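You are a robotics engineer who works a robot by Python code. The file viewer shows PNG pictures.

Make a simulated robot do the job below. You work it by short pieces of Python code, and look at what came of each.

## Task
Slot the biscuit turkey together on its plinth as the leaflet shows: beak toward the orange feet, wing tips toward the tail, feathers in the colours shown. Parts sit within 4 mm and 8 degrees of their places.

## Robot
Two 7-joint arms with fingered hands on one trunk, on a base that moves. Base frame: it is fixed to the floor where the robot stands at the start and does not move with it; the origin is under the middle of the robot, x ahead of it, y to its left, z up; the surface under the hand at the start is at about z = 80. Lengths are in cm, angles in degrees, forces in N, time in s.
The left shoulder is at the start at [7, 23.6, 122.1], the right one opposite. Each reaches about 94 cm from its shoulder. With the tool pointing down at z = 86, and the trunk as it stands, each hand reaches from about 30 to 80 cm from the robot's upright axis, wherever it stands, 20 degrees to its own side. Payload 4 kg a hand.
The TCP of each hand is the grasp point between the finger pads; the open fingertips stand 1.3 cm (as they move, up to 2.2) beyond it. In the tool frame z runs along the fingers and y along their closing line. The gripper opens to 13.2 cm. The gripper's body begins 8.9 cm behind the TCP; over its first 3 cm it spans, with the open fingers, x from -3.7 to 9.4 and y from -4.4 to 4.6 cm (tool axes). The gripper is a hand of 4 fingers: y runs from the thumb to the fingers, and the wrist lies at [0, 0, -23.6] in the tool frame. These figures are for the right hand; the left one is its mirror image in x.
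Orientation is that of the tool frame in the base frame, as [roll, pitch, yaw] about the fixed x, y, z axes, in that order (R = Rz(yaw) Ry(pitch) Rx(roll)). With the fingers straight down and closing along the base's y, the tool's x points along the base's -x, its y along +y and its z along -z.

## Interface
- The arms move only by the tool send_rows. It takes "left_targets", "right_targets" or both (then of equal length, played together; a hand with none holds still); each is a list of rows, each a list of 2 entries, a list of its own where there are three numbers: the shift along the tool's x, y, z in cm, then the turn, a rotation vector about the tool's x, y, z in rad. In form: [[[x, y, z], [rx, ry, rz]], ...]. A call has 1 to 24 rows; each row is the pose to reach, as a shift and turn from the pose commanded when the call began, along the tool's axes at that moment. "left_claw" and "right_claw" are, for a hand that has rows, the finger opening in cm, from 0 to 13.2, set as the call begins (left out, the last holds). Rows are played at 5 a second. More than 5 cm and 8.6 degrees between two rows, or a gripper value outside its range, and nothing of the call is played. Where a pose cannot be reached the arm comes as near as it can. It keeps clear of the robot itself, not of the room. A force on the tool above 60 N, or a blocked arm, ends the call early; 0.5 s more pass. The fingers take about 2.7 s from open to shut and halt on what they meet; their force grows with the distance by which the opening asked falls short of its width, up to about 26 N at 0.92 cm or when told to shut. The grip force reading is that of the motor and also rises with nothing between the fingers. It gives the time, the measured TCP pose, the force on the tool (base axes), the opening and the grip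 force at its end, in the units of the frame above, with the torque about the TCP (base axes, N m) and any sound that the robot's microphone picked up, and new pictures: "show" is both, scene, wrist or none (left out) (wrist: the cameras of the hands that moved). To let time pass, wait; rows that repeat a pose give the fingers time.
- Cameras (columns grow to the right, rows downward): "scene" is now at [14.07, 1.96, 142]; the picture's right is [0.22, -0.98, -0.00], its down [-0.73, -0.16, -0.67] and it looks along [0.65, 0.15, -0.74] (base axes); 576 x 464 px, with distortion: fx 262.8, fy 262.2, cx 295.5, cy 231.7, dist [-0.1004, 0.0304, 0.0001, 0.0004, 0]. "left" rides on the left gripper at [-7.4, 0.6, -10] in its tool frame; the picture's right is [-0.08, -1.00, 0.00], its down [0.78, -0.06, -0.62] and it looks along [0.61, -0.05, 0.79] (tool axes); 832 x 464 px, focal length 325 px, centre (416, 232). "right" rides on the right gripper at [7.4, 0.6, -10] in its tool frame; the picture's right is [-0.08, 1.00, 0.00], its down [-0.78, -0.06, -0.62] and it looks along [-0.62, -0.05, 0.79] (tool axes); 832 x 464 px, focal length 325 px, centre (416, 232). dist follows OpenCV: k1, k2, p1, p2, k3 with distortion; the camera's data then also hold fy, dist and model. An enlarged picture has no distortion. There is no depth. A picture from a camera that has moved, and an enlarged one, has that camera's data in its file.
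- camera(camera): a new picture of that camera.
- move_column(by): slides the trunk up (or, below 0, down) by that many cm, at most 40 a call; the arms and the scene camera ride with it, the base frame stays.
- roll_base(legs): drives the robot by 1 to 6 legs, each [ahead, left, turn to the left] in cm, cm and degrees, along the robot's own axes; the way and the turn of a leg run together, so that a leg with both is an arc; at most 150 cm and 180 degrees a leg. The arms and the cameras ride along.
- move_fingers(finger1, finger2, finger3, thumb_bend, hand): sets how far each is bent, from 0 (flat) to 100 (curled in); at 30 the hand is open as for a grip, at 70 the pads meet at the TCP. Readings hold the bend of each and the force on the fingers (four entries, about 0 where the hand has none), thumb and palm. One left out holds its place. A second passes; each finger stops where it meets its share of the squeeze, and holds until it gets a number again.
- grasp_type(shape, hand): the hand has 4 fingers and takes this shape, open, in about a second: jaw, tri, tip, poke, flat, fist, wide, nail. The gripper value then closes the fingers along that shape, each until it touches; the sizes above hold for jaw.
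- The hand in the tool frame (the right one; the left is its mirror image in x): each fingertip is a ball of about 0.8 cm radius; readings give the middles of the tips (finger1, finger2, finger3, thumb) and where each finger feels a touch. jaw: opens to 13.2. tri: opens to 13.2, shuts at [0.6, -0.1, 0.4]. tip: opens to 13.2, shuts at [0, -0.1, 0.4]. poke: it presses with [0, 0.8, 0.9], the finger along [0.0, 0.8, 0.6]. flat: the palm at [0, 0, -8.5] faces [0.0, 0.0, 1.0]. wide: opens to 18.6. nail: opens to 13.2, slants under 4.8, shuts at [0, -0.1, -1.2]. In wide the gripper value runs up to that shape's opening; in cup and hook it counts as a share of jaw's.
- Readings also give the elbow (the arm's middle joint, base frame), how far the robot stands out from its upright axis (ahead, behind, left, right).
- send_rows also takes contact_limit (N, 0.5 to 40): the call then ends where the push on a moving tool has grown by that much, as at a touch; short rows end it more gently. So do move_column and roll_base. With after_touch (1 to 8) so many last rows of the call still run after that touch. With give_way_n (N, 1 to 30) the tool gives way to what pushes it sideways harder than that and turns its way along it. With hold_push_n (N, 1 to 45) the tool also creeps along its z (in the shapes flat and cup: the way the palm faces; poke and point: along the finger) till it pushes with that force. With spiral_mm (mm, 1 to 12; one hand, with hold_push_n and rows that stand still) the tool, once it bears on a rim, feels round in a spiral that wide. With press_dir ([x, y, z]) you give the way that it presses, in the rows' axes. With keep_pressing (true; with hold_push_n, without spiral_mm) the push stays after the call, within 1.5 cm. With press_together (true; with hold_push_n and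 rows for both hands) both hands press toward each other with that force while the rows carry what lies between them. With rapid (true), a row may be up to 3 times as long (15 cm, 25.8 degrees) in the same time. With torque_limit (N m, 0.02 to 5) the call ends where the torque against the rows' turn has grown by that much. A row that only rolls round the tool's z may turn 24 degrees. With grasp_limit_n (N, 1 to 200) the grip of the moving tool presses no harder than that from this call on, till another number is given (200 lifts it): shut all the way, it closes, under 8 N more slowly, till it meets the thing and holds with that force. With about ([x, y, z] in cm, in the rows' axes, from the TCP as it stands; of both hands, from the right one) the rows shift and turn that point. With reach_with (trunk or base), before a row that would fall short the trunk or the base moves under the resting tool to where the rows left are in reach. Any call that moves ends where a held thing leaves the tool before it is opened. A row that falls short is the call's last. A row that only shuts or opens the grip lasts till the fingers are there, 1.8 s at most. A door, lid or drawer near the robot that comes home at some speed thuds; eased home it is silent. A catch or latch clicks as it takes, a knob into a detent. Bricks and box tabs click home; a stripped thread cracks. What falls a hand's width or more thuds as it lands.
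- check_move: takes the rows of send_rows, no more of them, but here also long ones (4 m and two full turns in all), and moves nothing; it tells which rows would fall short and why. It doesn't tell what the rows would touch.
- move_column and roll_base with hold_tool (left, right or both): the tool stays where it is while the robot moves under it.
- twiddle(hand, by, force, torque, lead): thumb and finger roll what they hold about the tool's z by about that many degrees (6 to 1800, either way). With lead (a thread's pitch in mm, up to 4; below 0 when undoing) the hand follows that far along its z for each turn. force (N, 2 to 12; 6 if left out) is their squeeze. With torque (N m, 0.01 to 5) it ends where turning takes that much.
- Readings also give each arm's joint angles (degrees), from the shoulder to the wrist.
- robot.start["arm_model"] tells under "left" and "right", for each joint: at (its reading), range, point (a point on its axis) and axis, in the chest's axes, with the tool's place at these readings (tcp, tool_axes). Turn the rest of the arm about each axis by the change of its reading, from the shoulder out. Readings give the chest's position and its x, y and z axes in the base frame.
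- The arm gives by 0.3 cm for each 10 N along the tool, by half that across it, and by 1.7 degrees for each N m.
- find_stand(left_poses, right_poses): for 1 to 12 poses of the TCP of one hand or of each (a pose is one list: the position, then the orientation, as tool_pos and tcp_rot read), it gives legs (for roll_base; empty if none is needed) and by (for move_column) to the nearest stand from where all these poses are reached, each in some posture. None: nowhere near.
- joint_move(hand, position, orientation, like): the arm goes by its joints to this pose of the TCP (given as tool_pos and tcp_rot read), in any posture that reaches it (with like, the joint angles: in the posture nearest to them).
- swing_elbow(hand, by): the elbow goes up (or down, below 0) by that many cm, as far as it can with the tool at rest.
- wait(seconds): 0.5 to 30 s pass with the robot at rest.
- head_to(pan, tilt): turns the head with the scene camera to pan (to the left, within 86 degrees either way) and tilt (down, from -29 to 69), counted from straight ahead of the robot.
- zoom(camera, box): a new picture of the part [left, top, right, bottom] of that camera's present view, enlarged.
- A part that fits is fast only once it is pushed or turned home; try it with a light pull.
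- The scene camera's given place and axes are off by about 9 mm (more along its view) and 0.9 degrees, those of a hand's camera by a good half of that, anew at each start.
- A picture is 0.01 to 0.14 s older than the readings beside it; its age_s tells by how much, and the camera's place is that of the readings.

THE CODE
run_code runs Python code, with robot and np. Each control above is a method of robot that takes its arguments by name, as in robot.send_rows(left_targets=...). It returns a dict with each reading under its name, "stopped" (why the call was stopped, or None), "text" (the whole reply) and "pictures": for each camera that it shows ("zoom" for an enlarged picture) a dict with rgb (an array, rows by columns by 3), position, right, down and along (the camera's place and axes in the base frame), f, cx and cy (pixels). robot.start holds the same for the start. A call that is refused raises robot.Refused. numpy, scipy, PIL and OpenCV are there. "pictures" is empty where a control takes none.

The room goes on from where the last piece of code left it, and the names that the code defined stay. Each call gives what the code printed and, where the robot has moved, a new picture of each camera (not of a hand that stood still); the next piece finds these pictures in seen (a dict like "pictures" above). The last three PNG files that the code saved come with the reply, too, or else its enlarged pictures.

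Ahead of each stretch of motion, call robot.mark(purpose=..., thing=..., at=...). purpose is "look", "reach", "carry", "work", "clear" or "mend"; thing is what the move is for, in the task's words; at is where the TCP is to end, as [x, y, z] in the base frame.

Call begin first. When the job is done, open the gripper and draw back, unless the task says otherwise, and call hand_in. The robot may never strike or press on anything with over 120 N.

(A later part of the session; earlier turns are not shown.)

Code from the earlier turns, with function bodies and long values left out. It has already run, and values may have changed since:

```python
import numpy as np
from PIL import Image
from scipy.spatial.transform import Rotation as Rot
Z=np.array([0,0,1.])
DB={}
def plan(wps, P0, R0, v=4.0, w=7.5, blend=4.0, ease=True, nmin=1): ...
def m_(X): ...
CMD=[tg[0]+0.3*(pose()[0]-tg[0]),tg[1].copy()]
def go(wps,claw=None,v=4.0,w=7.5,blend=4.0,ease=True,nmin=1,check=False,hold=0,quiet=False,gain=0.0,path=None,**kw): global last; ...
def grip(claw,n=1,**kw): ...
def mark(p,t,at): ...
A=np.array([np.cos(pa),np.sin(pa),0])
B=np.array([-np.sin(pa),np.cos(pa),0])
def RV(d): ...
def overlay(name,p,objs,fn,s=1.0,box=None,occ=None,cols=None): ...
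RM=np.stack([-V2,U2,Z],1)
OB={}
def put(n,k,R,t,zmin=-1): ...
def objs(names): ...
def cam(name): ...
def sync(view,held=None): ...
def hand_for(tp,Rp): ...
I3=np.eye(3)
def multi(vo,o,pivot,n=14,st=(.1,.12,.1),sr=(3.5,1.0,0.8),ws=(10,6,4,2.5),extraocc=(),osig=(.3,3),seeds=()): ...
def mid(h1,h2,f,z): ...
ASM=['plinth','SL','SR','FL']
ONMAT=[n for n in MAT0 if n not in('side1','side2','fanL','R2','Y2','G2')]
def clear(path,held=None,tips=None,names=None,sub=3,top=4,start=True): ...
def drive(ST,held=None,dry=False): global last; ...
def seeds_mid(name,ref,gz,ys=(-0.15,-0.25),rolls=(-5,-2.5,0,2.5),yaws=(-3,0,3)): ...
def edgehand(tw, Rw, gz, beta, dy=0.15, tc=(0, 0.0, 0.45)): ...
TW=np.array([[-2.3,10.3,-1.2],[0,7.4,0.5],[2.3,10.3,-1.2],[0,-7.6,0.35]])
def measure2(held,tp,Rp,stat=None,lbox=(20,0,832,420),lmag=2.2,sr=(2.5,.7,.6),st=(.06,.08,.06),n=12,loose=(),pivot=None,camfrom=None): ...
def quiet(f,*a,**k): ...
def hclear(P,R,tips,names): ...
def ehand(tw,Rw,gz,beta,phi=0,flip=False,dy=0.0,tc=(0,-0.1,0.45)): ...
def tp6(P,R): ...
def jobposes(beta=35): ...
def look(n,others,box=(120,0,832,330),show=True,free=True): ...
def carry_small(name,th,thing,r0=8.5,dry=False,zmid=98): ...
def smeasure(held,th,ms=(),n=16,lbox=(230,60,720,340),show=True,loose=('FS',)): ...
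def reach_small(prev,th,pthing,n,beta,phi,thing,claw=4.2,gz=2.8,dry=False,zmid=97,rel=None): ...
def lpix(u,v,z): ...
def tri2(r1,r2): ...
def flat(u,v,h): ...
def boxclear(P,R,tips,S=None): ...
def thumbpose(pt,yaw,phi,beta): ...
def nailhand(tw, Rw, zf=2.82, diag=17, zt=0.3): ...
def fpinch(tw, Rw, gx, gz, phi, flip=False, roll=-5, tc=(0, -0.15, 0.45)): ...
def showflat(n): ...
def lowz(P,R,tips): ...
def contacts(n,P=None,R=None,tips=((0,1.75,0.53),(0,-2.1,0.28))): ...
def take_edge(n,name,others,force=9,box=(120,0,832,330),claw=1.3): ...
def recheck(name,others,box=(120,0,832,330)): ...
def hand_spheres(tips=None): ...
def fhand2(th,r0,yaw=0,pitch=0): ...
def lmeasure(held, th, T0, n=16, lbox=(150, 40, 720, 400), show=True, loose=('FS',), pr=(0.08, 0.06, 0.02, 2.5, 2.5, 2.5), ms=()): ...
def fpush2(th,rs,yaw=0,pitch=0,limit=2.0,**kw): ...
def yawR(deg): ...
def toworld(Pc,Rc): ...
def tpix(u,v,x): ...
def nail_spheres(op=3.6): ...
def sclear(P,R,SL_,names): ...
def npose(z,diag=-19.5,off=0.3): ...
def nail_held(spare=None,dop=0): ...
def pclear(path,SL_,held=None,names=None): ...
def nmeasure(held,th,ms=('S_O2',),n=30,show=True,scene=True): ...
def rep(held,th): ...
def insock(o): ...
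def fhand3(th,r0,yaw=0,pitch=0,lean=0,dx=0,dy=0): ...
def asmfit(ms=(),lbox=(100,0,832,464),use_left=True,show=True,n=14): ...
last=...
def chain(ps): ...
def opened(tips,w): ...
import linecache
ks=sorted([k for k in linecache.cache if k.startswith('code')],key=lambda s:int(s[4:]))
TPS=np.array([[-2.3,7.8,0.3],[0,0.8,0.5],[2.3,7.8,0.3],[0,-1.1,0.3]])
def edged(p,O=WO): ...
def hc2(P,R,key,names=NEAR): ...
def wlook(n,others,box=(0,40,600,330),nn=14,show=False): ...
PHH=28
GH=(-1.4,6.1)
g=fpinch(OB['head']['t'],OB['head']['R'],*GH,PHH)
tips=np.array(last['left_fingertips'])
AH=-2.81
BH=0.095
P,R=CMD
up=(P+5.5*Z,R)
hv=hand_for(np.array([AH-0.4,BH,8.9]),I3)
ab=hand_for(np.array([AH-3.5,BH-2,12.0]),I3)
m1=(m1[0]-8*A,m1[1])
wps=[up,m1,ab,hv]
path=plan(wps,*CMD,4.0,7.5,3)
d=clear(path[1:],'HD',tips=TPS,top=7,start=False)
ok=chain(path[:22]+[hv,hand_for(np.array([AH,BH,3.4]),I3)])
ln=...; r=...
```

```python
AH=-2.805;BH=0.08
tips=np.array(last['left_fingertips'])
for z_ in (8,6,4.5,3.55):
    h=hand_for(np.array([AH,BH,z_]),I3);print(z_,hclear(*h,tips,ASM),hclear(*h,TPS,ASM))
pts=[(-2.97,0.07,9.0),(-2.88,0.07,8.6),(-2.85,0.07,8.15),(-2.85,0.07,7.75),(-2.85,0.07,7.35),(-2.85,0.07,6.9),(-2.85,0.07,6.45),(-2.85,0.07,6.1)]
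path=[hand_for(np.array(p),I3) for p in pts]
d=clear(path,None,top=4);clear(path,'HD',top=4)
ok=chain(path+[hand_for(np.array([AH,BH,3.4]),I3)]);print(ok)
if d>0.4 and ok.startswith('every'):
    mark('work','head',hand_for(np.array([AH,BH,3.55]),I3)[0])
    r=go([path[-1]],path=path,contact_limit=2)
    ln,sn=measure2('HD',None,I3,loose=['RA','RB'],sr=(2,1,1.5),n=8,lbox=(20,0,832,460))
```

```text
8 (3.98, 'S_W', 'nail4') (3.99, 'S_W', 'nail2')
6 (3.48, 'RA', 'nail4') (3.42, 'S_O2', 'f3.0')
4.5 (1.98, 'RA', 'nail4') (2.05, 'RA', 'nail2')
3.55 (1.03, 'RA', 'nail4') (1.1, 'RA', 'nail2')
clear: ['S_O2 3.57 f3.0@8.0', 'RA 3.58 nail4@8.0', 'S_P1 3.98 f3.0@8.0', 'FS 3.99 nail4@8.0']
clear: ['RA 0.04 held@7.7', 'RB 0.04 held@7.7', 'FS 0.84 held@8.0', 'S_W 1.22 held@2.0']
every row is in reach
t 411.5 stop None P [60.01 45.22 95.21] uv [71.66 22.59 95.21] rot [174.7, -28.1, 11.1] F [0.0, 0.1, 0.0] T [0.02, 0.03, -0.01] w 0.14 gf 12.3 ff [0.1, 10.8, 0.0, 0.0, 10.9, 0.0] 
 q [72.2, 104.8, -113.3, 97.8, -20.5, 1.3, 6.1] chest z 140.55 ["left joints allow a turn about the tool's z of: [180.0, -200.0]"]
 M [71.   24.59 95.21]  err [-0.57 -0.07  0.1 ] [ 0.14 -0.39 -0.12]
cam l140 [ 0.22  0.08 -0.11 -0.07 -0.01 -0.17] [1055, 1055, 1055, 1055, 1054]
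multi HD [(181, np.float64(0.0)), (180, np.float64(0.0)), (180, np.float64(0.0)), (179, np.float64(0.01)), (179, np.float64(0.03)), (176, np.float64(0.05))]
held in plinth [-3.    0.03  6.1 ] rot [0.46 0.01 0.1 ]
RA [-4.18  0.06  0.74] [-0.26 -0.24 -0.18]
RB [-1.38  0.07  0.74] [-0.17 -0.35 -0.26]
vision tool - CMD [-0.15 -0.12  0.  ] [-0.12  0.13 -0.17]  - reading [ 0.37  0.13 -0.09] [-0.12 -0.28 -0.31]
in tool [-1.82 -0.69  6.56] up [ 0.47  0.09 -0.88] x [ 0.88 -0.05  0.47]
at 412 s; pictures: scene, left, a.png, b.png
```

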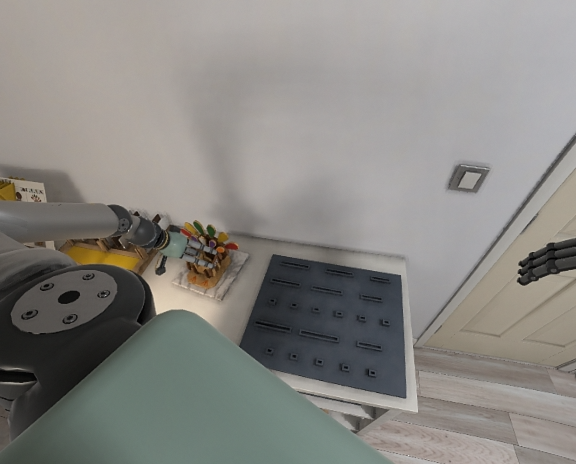

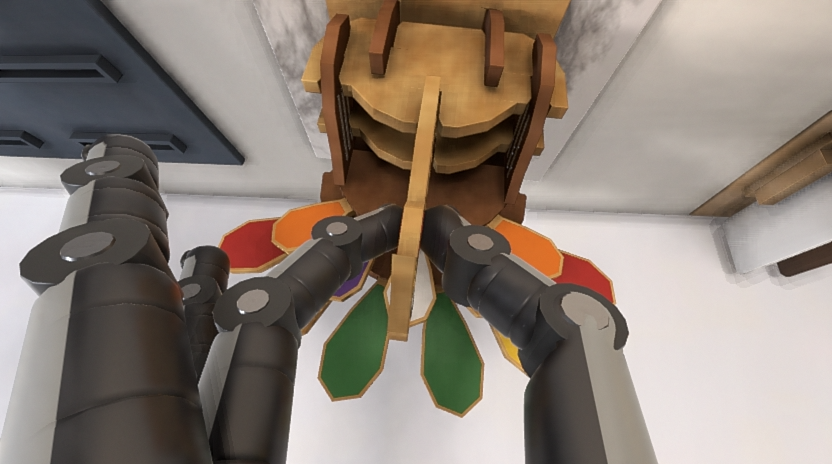

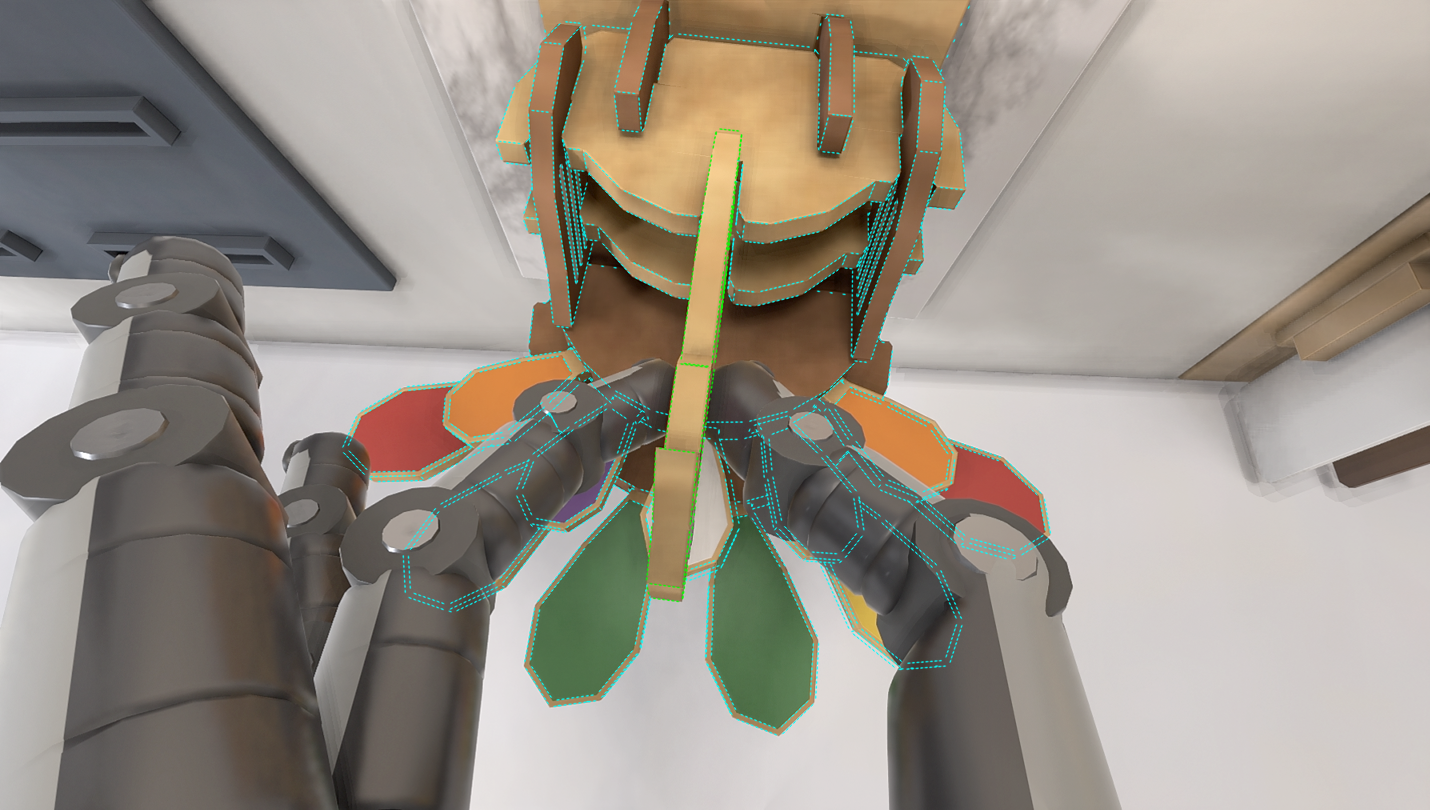

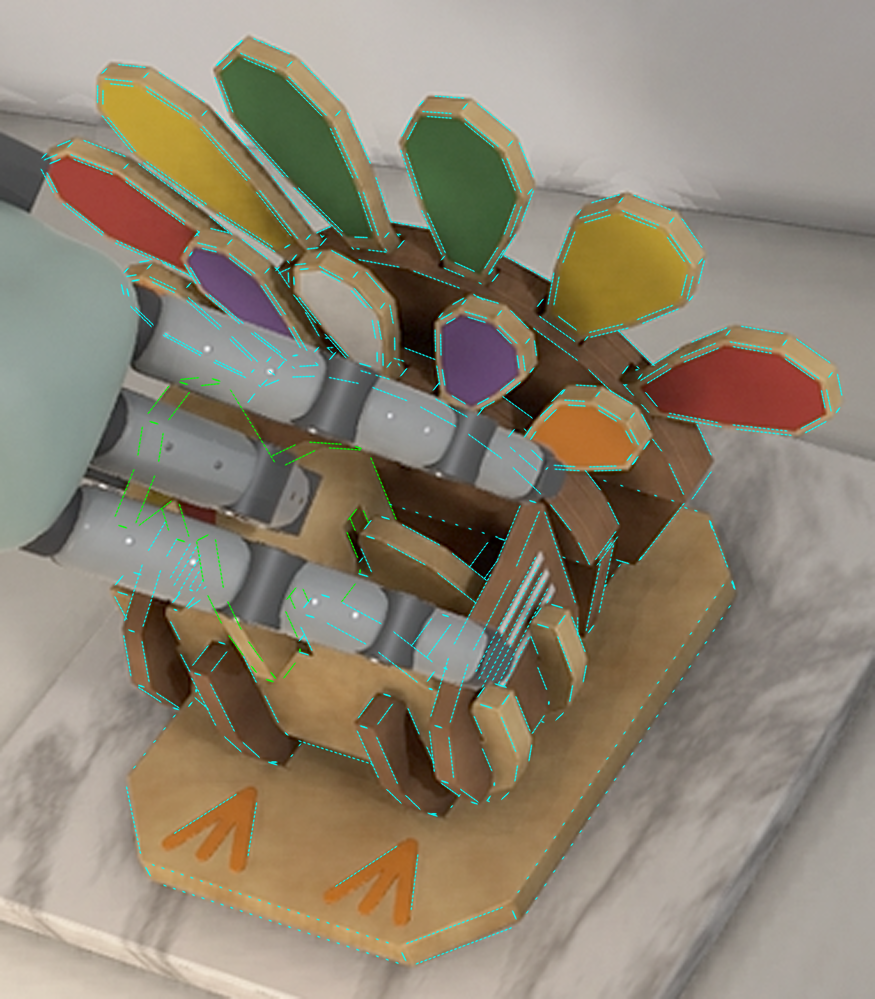

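```python
pts=[(-2.89,0.05,6.0),(-2.84,0.06,5.75),(-2.83,0.06,5.45),(-2.83,0.06,5.1),(-2.83,0.06,4.75),(-2.83,0.06,4.4),(-2.83,0.06,4.05),(-2.83,0.06,3.75),(-2.83,0.06,3.55),(-2.83,0.06,3.4)]
path=[hand_for(np.array(p),I3) for p in pts]
r=go([path[-1]],path=path,contact_limit=2.5);print(r['left_finger forces'],r.get('left_touch'))
ln,sn=measure2('HD',None,I3,loose=['RA','RB'],sr=(2,1,1.5),n=8,lbox=(20,0,832,460))
```

```text
t 413.9 stop None P [60.34 45.33 92.57] uv [72.01 22.59 92.57] rot [174.1, -28.3, 11.3] F [-0.2, -0.1, 2.4] T [0.02, -0.01, -0.02] w 0.15 gf 11.9 ff [0.0, 11.6, 0.0, 0.0, 11.4, 0.0] 
 q [70.7, 101.1, -117.4, 94.1, -14.6, 2.5, 7.4] chest z 140.56 ["left joints allow a turn about the tool's z of: [180.0, -210.0]"]
 M [71.35 24.59 92.57]  err [-0.23 -0.06  0.16] [ 0.25 -0.04 -0.24]
[0.0, 11.6, 0.0, 0.0, 11.4, 0.0] [None, [0.0, 0.31, 0.43], None, [0.02, -0.32, 0.37]]
cam l141 [ 0.2   0.03  0.02 -0.2  -0.14 -0.28] [994, 993, 991, 560, 412]
multi HD [(168, np.float64(0.0)), (163, np.float64(0.06)), (163, np.float64(0.09)), (163, np.float64(0.1)), (162, np.float64(0.09)), (162, np.float64(0.1))]
held in plinth [-2.9  -0.01  3.54] rot [-0.66  0.26 -0.42]
RA [-4.21  0.06  0.75] [-0.13  0.12 -0.04]
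RB [-1.38  0.06  0.75] [-0.16 -0.35 -0.25]
vision tool - CMD [-0.    0.03  0.12] [-0.02  0.    0.06]  - reading [ 0.19  0.16 -0.04] [-0.12 -0.08 -0.27]
in tool [-1.88 -0.59  6.52] up [ 0.48  0.08 -0.87] x [ 0.88 -0.04  0.48]
at 414 s; pictures: scene, left, a.png, b.png
```

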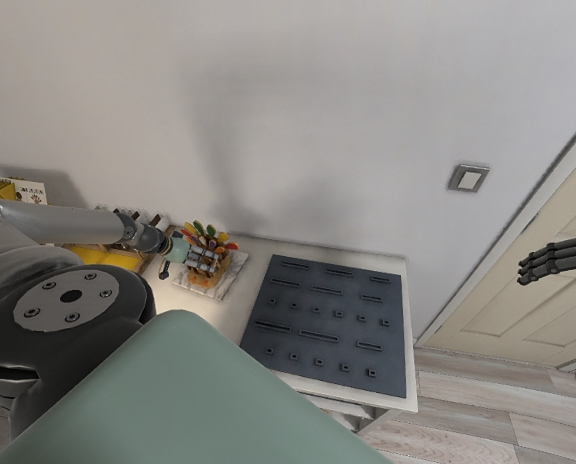

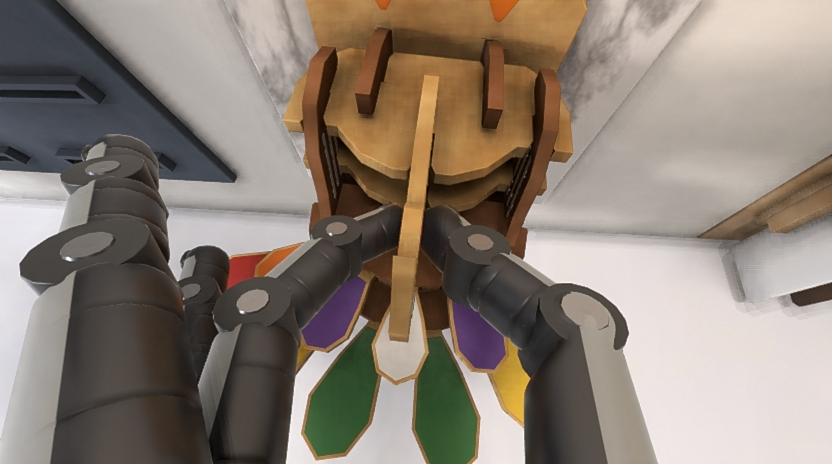

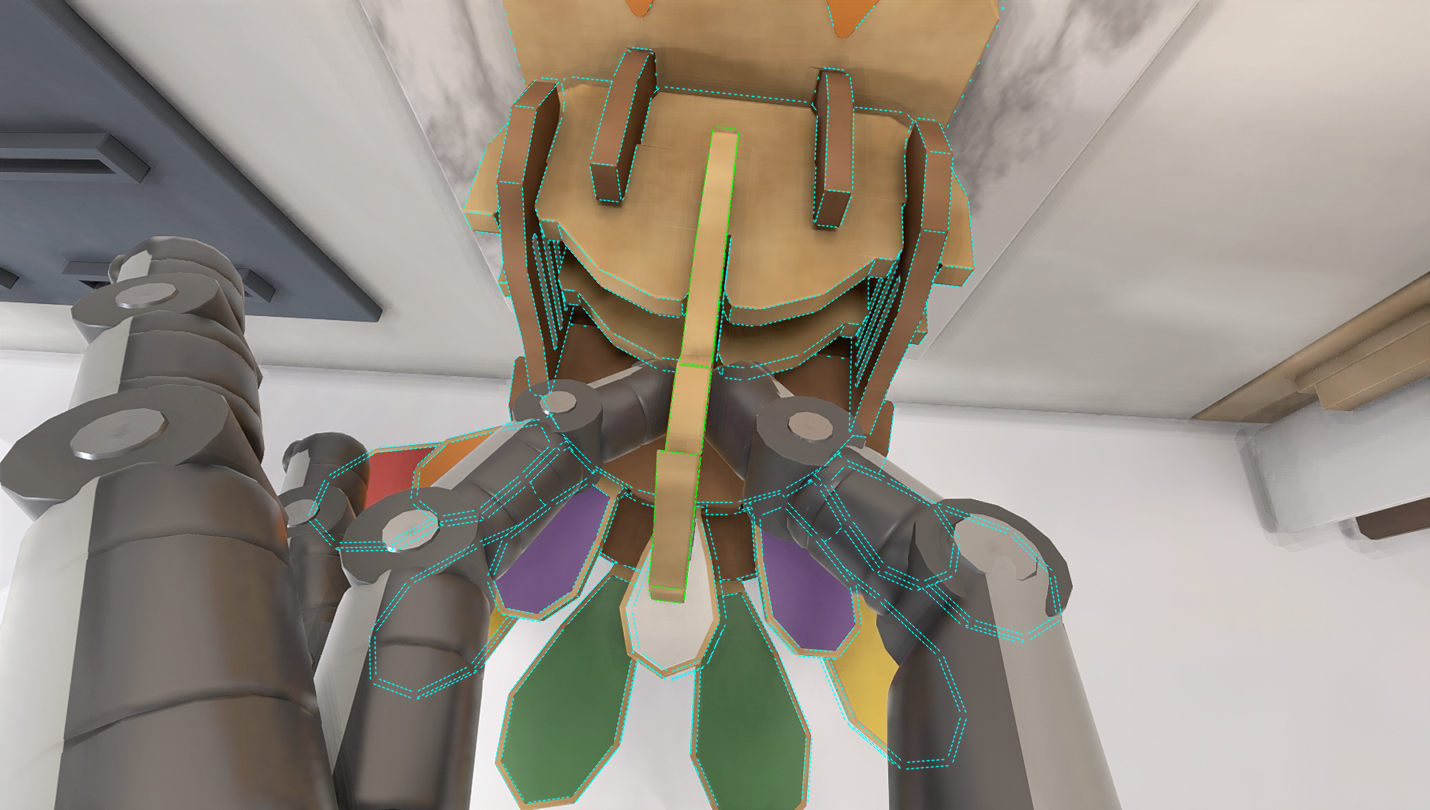

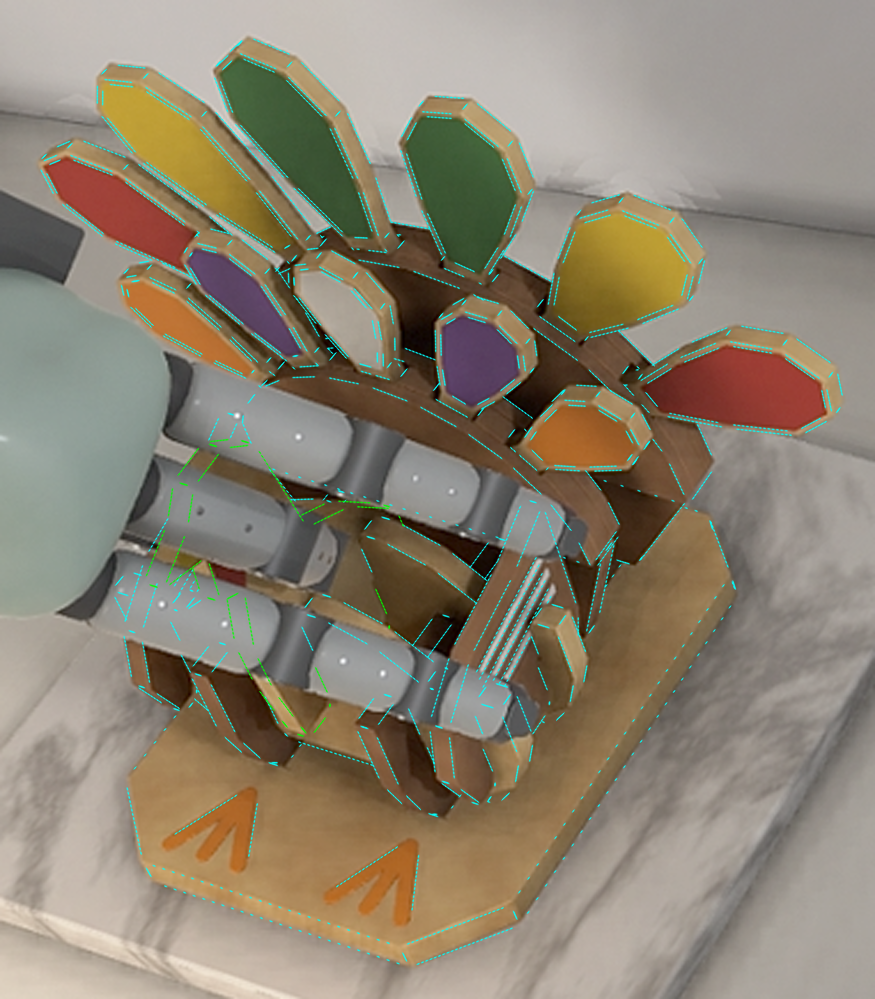

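```python
if 'HD' not in ASM: ASM.append('HD')
P,R=CMD;b1=(P-7*R[:,2],R);b2=(P-14*A+13*Z+1.5*B,R@RV([0,0,0]))
path=plan([b1,b2],*CMD,4.0,7.5,3)
TM=np.array([[-2.3,10.3,-1.2],[0,4.5,0.55],[2.3,10.3,-1.2],[0,-4.7,0.37]])
TO25=np.array([[-2.3,10.3,-1.2],[0,2.05,0.55],[2.3,10.3,-1.2],[0,-2.25,0.37]])
ds=[clear(path,tips=T_,top=4) for T_ in (TO25,TM,TW)];ok=chain(path);print(ok,m_(b2[0]))
if min(ds)>0.7 and ok.startswith('every'):
    mark('clear','head',b2[0]);r=grip(2.5,quiet=True);print(r['left_gripper_width'],r['left_finger forces'])
    r=go([b1,b2],claw=13.2,blend=3)
    ln,sn=asmfit(ms=['HD','S_W'],lbox=(150,0,700,330))
```

```text
clear: ['HD 0.59 f2.0@2.0', 'RA 1.21 nail4@0.0', 'RB 2.14 nail4@0.0', 'WL 2.66 f4.0@0.0']
clear: ['WL 1.41 nail4@0.0', 'WR 2.24 nail2@0.0', 'RA 2.26 f4.0@0.0', 'RB 2.95 f4.0@0.0']
clear: ['WL 2.40 f4.0@0.0', 'RA 2.77 f4.0@0.0', 'RB 3.33 f4.0@0.0', 'WR 3.56 f2.0@0.0']
every row is in reach [ 57.87  27.85 105.53]
at 414 s; pictures: scene
```

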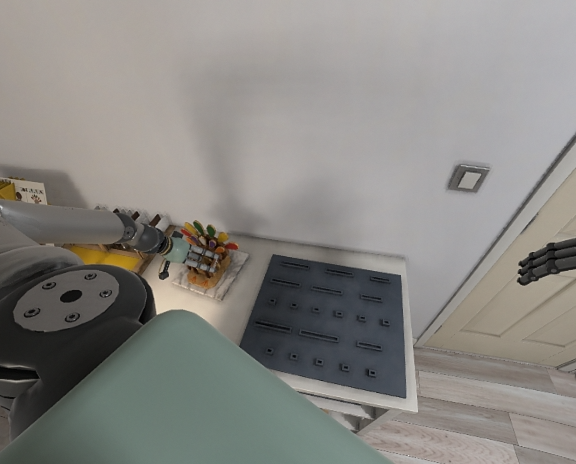

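```python
dv=-R[:,2];dv=dv-B*(dv@B);b1=(P+7*dv,R);b2=(P-14*A+13*Z,R)
path=plan([b1,b2],*CMD,4.0,7.5,3)
ds=[clear(path,tips=T_,top=4) for T_ in (TO25,TM,TW)];ok=chain(path);print(ok,m_(b2[0]))
if min(ds)>0.7 and ok.startswith('every'):
    mark('clear','head',b2[0]);r=grip(2.5,quiet=True);print(r['left_gripper_width'],r['left_finger forces'])
    r=go([b1,b2],claw=13.2,blend=3)
    ln,sn=asmfit(ms=['HD','S_W'],lbox=(150,0,700,330))
```

```text
clear: ['HD 0.91 f4.0@2.0', 'RA 1.21 nail4@0.0', 'RB 2.14 nail4@0.0', 'WL 2.66 f4.0@0.0']
clear: ['WL 1.41 nail4@0.0', 'WR 2.24 nail2@0.0', 'RA 2.26 f4.0@0.0', 'RB 2.95 f4.0@0.0']
clear: ['WL 2.40 f4.0@0.0', 'RA 2.77 f4.0@0.0', 'RB 3.33 f4.0@0.0', 'WR 3.56 f2.0@0.0']
every row is in reach [ 57.69  26.37 105.53]
2.5 [0.0, 0.1, 0.0, 0.1, 0.0, 0.0]
t 417.5 stop None P [ 46.61  42.66 105.43] uv [ 58.18  24.65 105.43] rot [174.3, -28.3, 11.2] F [-0.6, 0.4, 0.4] T [0.03, 0.03, 0.01] w 13.09 gf 0.0 ff [0.0, 0.0, 0.1, 0.1, 0.1, 0.1] 
 q [69.3, 134.3, -103.4, 120.3, -30.1, 4.9, -0.9] chest z 140.74 ["left joints allow a turn about the tool's z of: [180.0, -180.0]"]
 M [ 57.47  26.27 105.43]  err [-0.22 -0.1  -0.1 ] [ 0.39 -0.05 -0.09]
cam l142 [ 0.17  0.02  0.03 -0.13 -0.05 -0.16] [795, 793, 793, 793, 792]
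multi HD [(100, np.float64(0.0)), (100, np.float64(0.0)), (99, np.float64(0.01)), (99, np.float64(0.02)), (99, np.float64(0.01)), (99, np.float64(0.01))]
multi S_W [(70, np.float64(0.0)), (70, np.float64(0.0)), (70, np.float64(0.02)), (69, np.float64(0.01)), (69, np.float64(0.01)), (69, np.float64(0.01))]
SL [ 0.01  2.62 -0.97] [-0.01  0.07  0.06]
SR [-0.01 -2.57 -0.97] [ 0.18  0.1  -0.04]
FL [4.16 0.02 5.57] [ 0.16  0.05 -0.1 ]
FS [1.41 0.01 5.17] [-0.    0.58 -0.47]
RB [-1.39  0.06  0.75] [-0.05 -0.53 -0.22]
RA [-4.16  0.06  0.76] [-0.16 -0.84 -0.11]
WL [-2.87  4.88  2.  ] [-0.06 -0.72  0.11]
WR [-2.8  -4.65  1.94] [ 0.62 -0.74  0.4 ]
HD [-2.91  0.05  3.52] [0.02 0.55 0.36]
F_R2 in socket [ 0.1  -0.01  7.24] [0.4 3.3 0.1]
F_Y2 in socket [0.09 0.   7.22] [-0.   3.3  0.1]
F_G2 in socket [ 0.07 -0.04  7.22] [1.1 3.3 0.1]
F_G1 in socket [-0.1  -0.03  7.23] [ 0.1 -3.9 -0.2]
F_R1 in socket [-0.13 -0.02  7.24] [-0.2 -3.7 -0.4]
F_Y1 in socket [-0.09 -0.05  7.23] [ 0.  -4.1  0.4]
S_O1 in socket [-0.01 -0.02  5.84] [ 1.6 -5.6 -0.3]
S_O2 in socket [0.12 0.06 5.83] [-0.1  4.6 -0.1]
S_P1 in socket [0.1  0.02 5.83] [-1.4  4.5  0.7]
S_P2 in socket [-0.12 -0.08  5.83] [ 0.4 -4.7  0.6]
S_W in socket [ 0.   -0.14  5.81] [4.3 0.2 0.6]
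vision tool - CMD [-0.03 -0.22 -0.12] [0.15 0.08 0.08]  - reading [ 0.15 -0.06 -0.01] [-0.14 -0.03 -0.18]
at 417 s; pictures: scene, left, a.png, b.png
```

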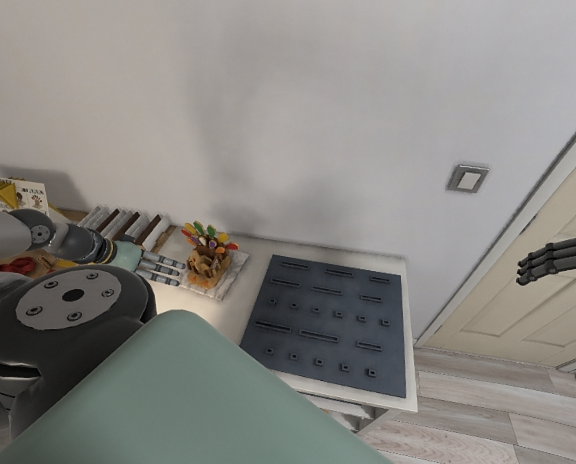

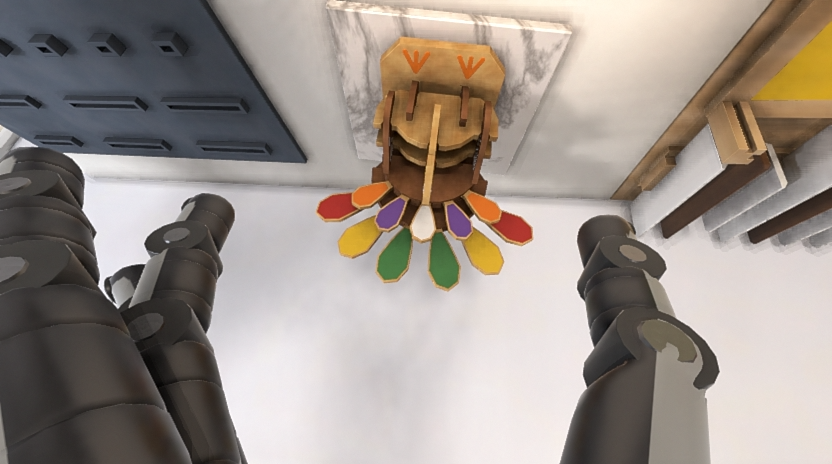

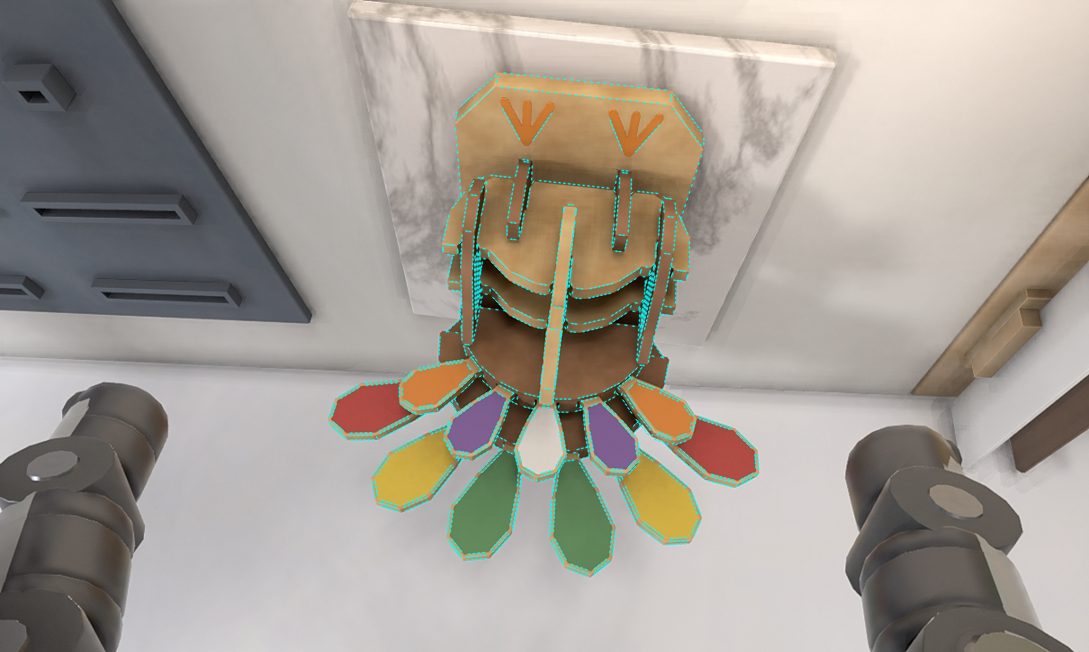

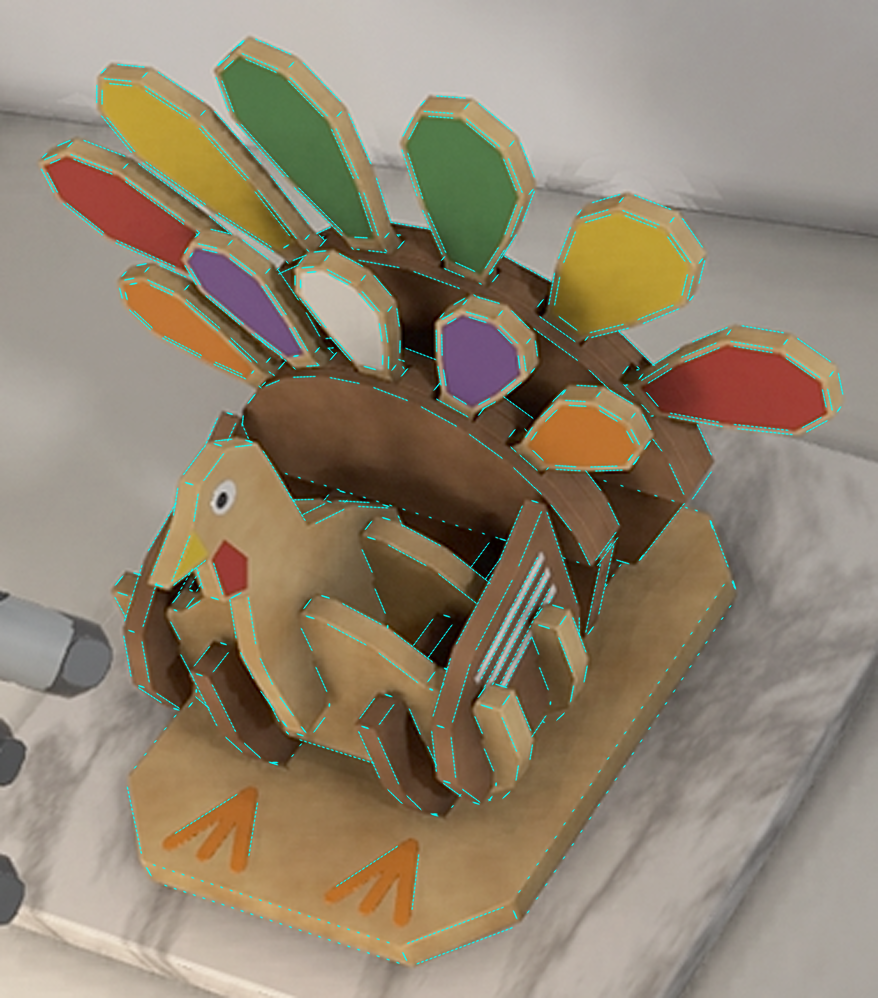

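```python
import os,glob
print(os.getcwd(),[(f,Image.open(f).size) for f in sorted(glob.glob('*.png'))][:40])
print([k for k in DB.keys() if not (k[0] in 'ls' and k[1:].isdigit())])
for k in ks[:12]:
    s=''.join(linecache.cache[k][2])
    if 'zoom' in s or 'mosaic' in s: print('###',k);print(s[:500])
```

```text
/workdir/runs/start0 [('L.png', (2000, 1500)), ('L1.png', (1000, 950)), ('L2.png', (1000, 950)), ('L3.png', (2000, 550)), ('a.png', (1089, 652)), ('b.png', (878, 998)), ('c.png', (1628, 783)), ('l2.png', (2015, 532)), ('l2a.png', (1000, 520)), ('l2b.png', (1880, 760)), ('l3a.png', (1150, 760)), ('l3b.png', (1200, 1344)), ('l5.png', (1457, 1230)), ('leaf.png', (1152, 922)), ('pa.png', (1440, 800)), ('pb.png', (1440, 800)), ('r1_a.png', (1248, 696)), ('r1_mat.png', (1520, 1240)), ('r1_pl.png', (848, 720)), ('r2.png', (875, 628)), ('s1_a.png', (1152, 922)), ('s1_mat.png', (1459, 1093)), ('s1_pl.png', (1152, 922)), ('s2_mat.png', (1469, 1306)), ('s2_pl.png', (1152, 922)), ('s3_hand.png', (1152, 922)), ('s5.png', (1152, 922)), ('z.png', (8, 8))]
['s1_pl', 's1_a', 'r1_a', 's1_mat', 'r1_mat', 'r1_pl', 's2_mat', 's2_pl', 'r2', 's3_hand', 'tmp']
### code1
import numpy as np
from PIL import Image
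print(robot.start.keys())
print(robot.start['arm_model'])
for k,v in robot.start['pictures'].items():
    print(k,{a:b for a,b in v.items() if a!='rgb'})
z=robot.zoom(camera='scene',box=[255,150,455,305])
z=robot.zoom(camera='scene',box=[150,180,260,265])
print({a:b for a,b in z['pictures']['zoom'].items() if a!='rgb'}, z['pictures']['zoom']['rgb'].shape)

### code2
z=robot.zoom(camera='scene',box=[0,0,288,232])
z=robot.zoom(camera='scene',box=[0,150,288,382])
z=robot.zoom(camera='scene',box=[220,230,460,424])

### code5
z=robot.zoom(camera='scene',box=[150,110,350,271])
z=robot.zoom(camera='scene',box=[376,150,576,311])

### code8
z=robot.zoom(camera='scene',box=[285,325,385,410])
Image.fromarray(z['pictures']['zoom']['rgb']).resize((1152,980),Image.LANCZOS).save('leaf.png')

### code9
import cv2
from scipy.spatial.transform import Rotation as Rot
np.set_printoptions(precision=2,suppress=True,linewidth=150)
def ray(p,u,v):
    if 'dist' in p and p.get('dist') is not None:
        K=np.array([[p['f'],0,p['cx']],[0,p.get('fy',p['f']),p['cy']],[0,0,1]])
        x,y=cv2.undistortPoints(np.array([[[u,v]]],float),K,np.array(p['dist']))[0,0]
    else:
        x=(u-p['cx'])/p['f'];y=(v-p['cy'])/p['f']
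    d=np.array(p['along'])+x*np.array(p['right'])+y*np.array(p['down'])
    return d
at 417 s; pictures: none, as the robot has not moved
```

View /workdir/runs/start0/L.png

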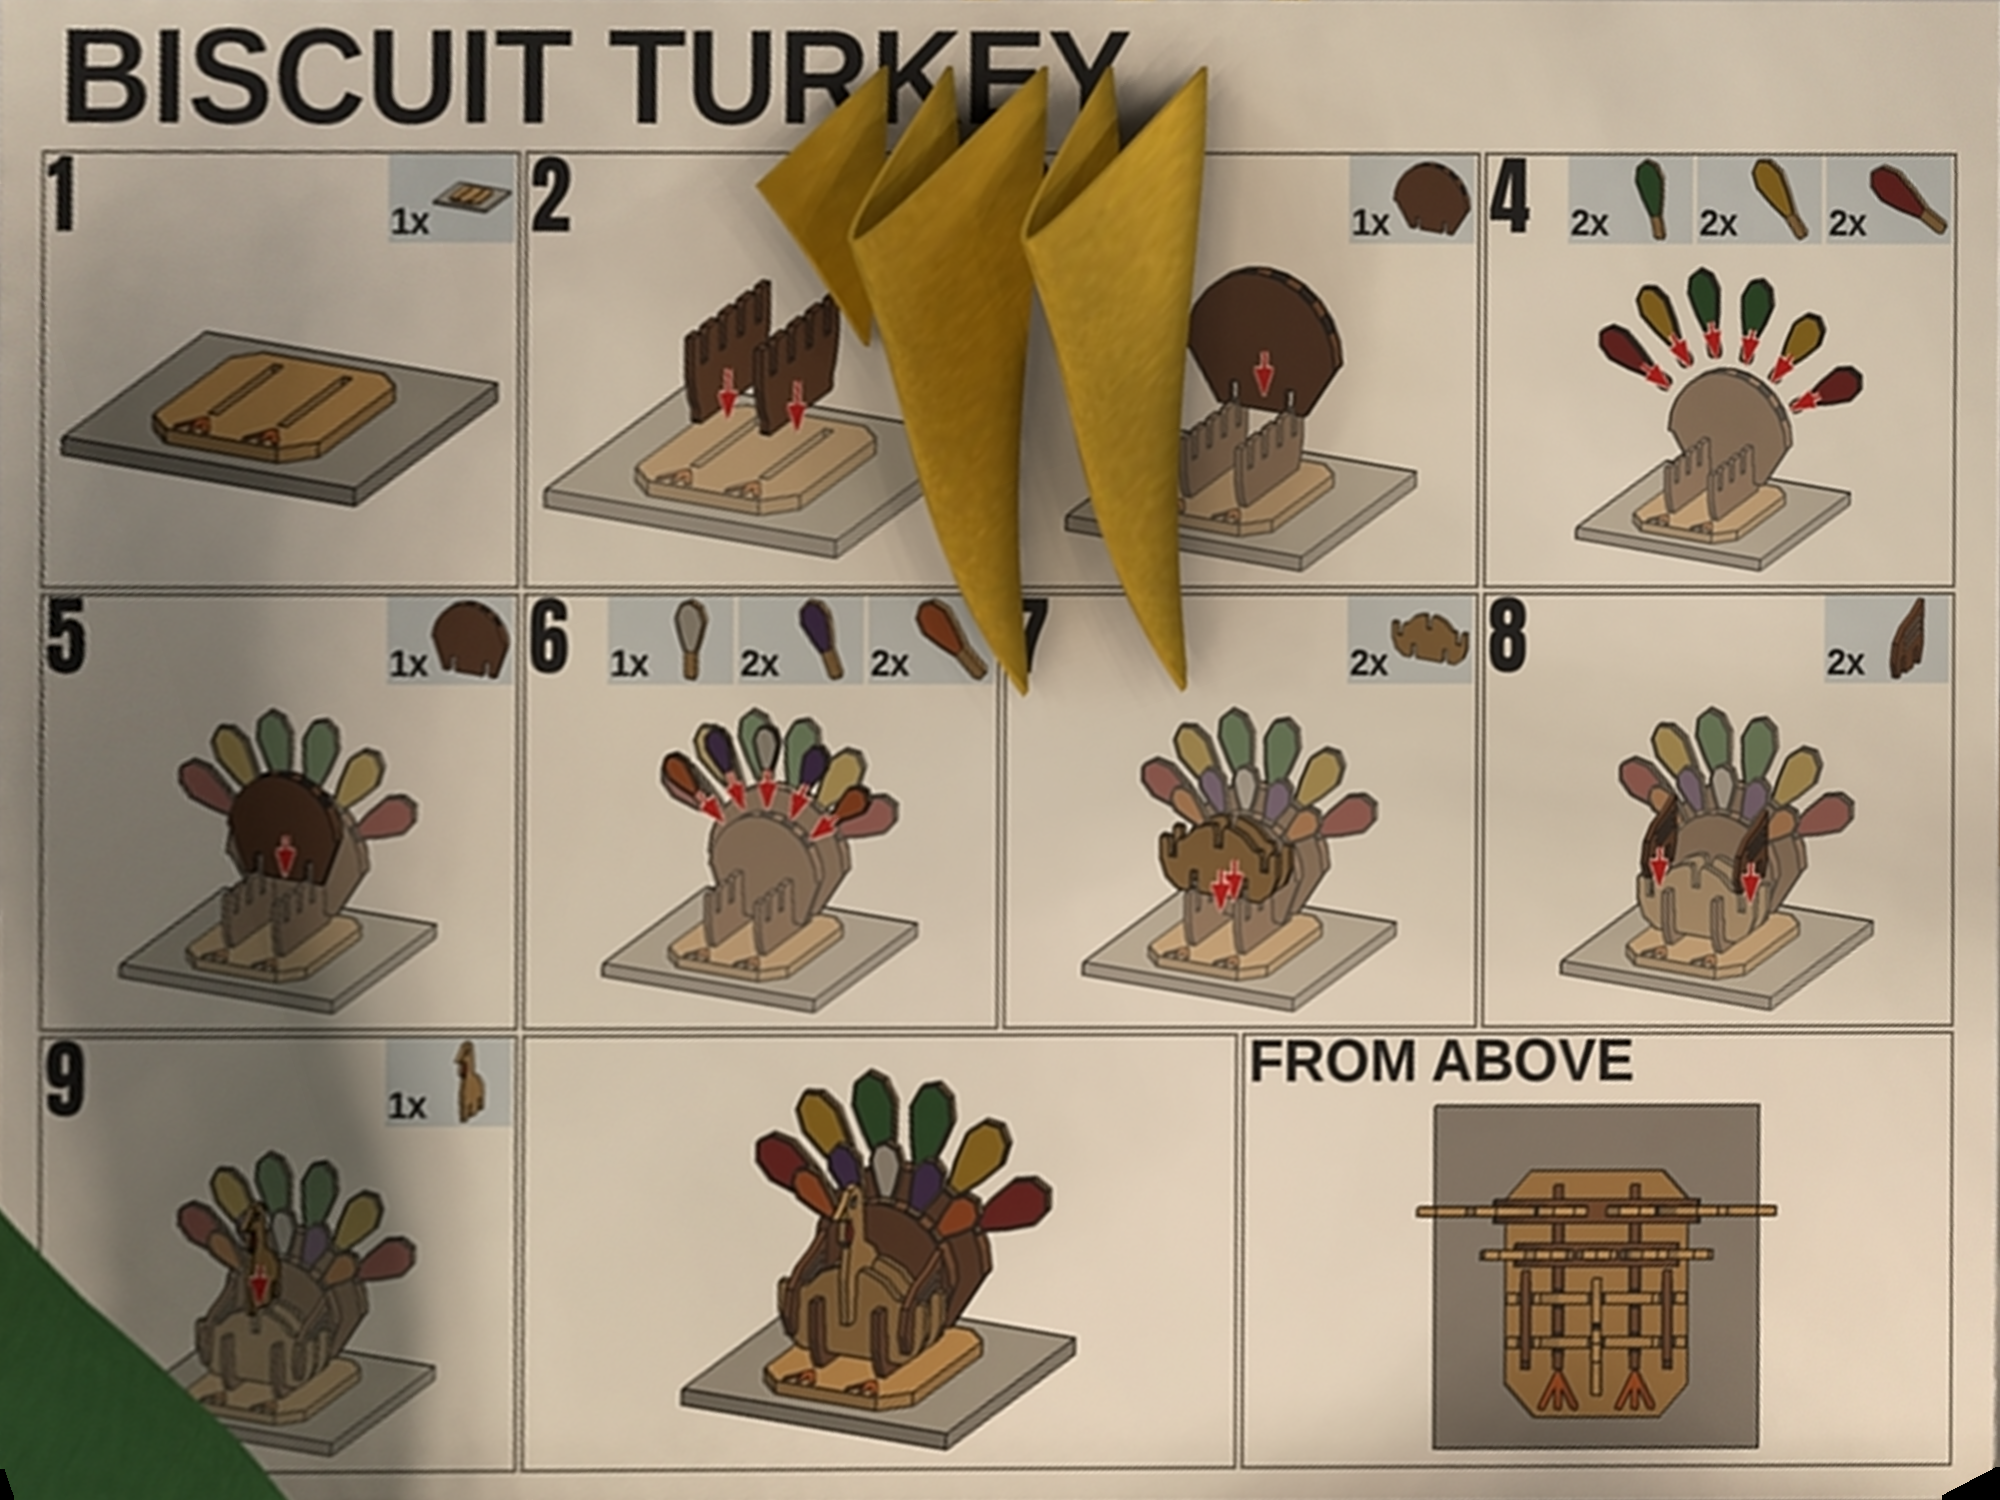

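```python
z1=robot.zoom(camera='left',box=[290,10,570,310])['pictures']['zoom']['rgb']
Image.fromarray(np.ascontiguousarray(z1[::-1,::-1])).save('fin1.png')
z2=robot.zoom(camera='scene',box=[0,150,430,430])['pictures']['zoom']['rgb'];Image.fromarray(z2).save('fin2.png')
```

```text
at 417 s; pictures: fin1.png, fin2.png
```

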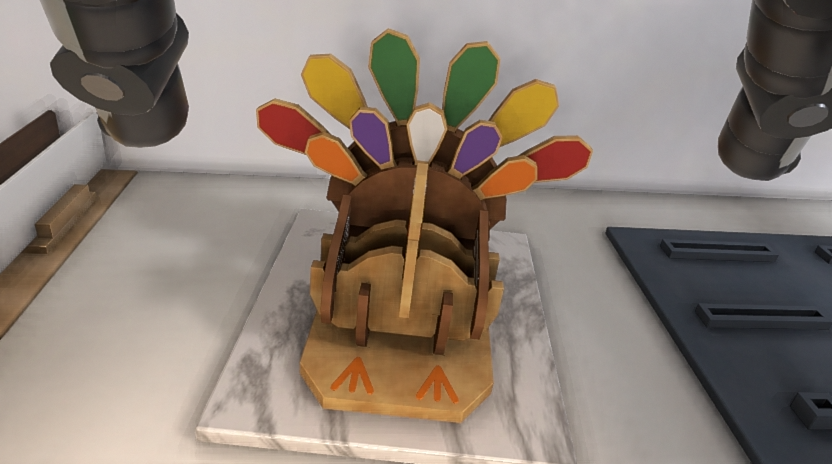

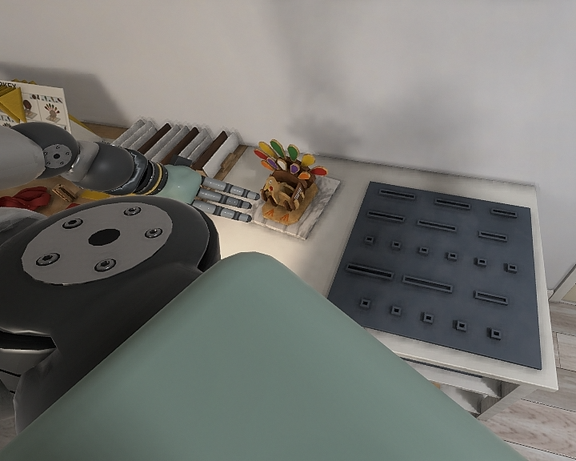

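Request:
hand_in()

```text
Handed in.
```

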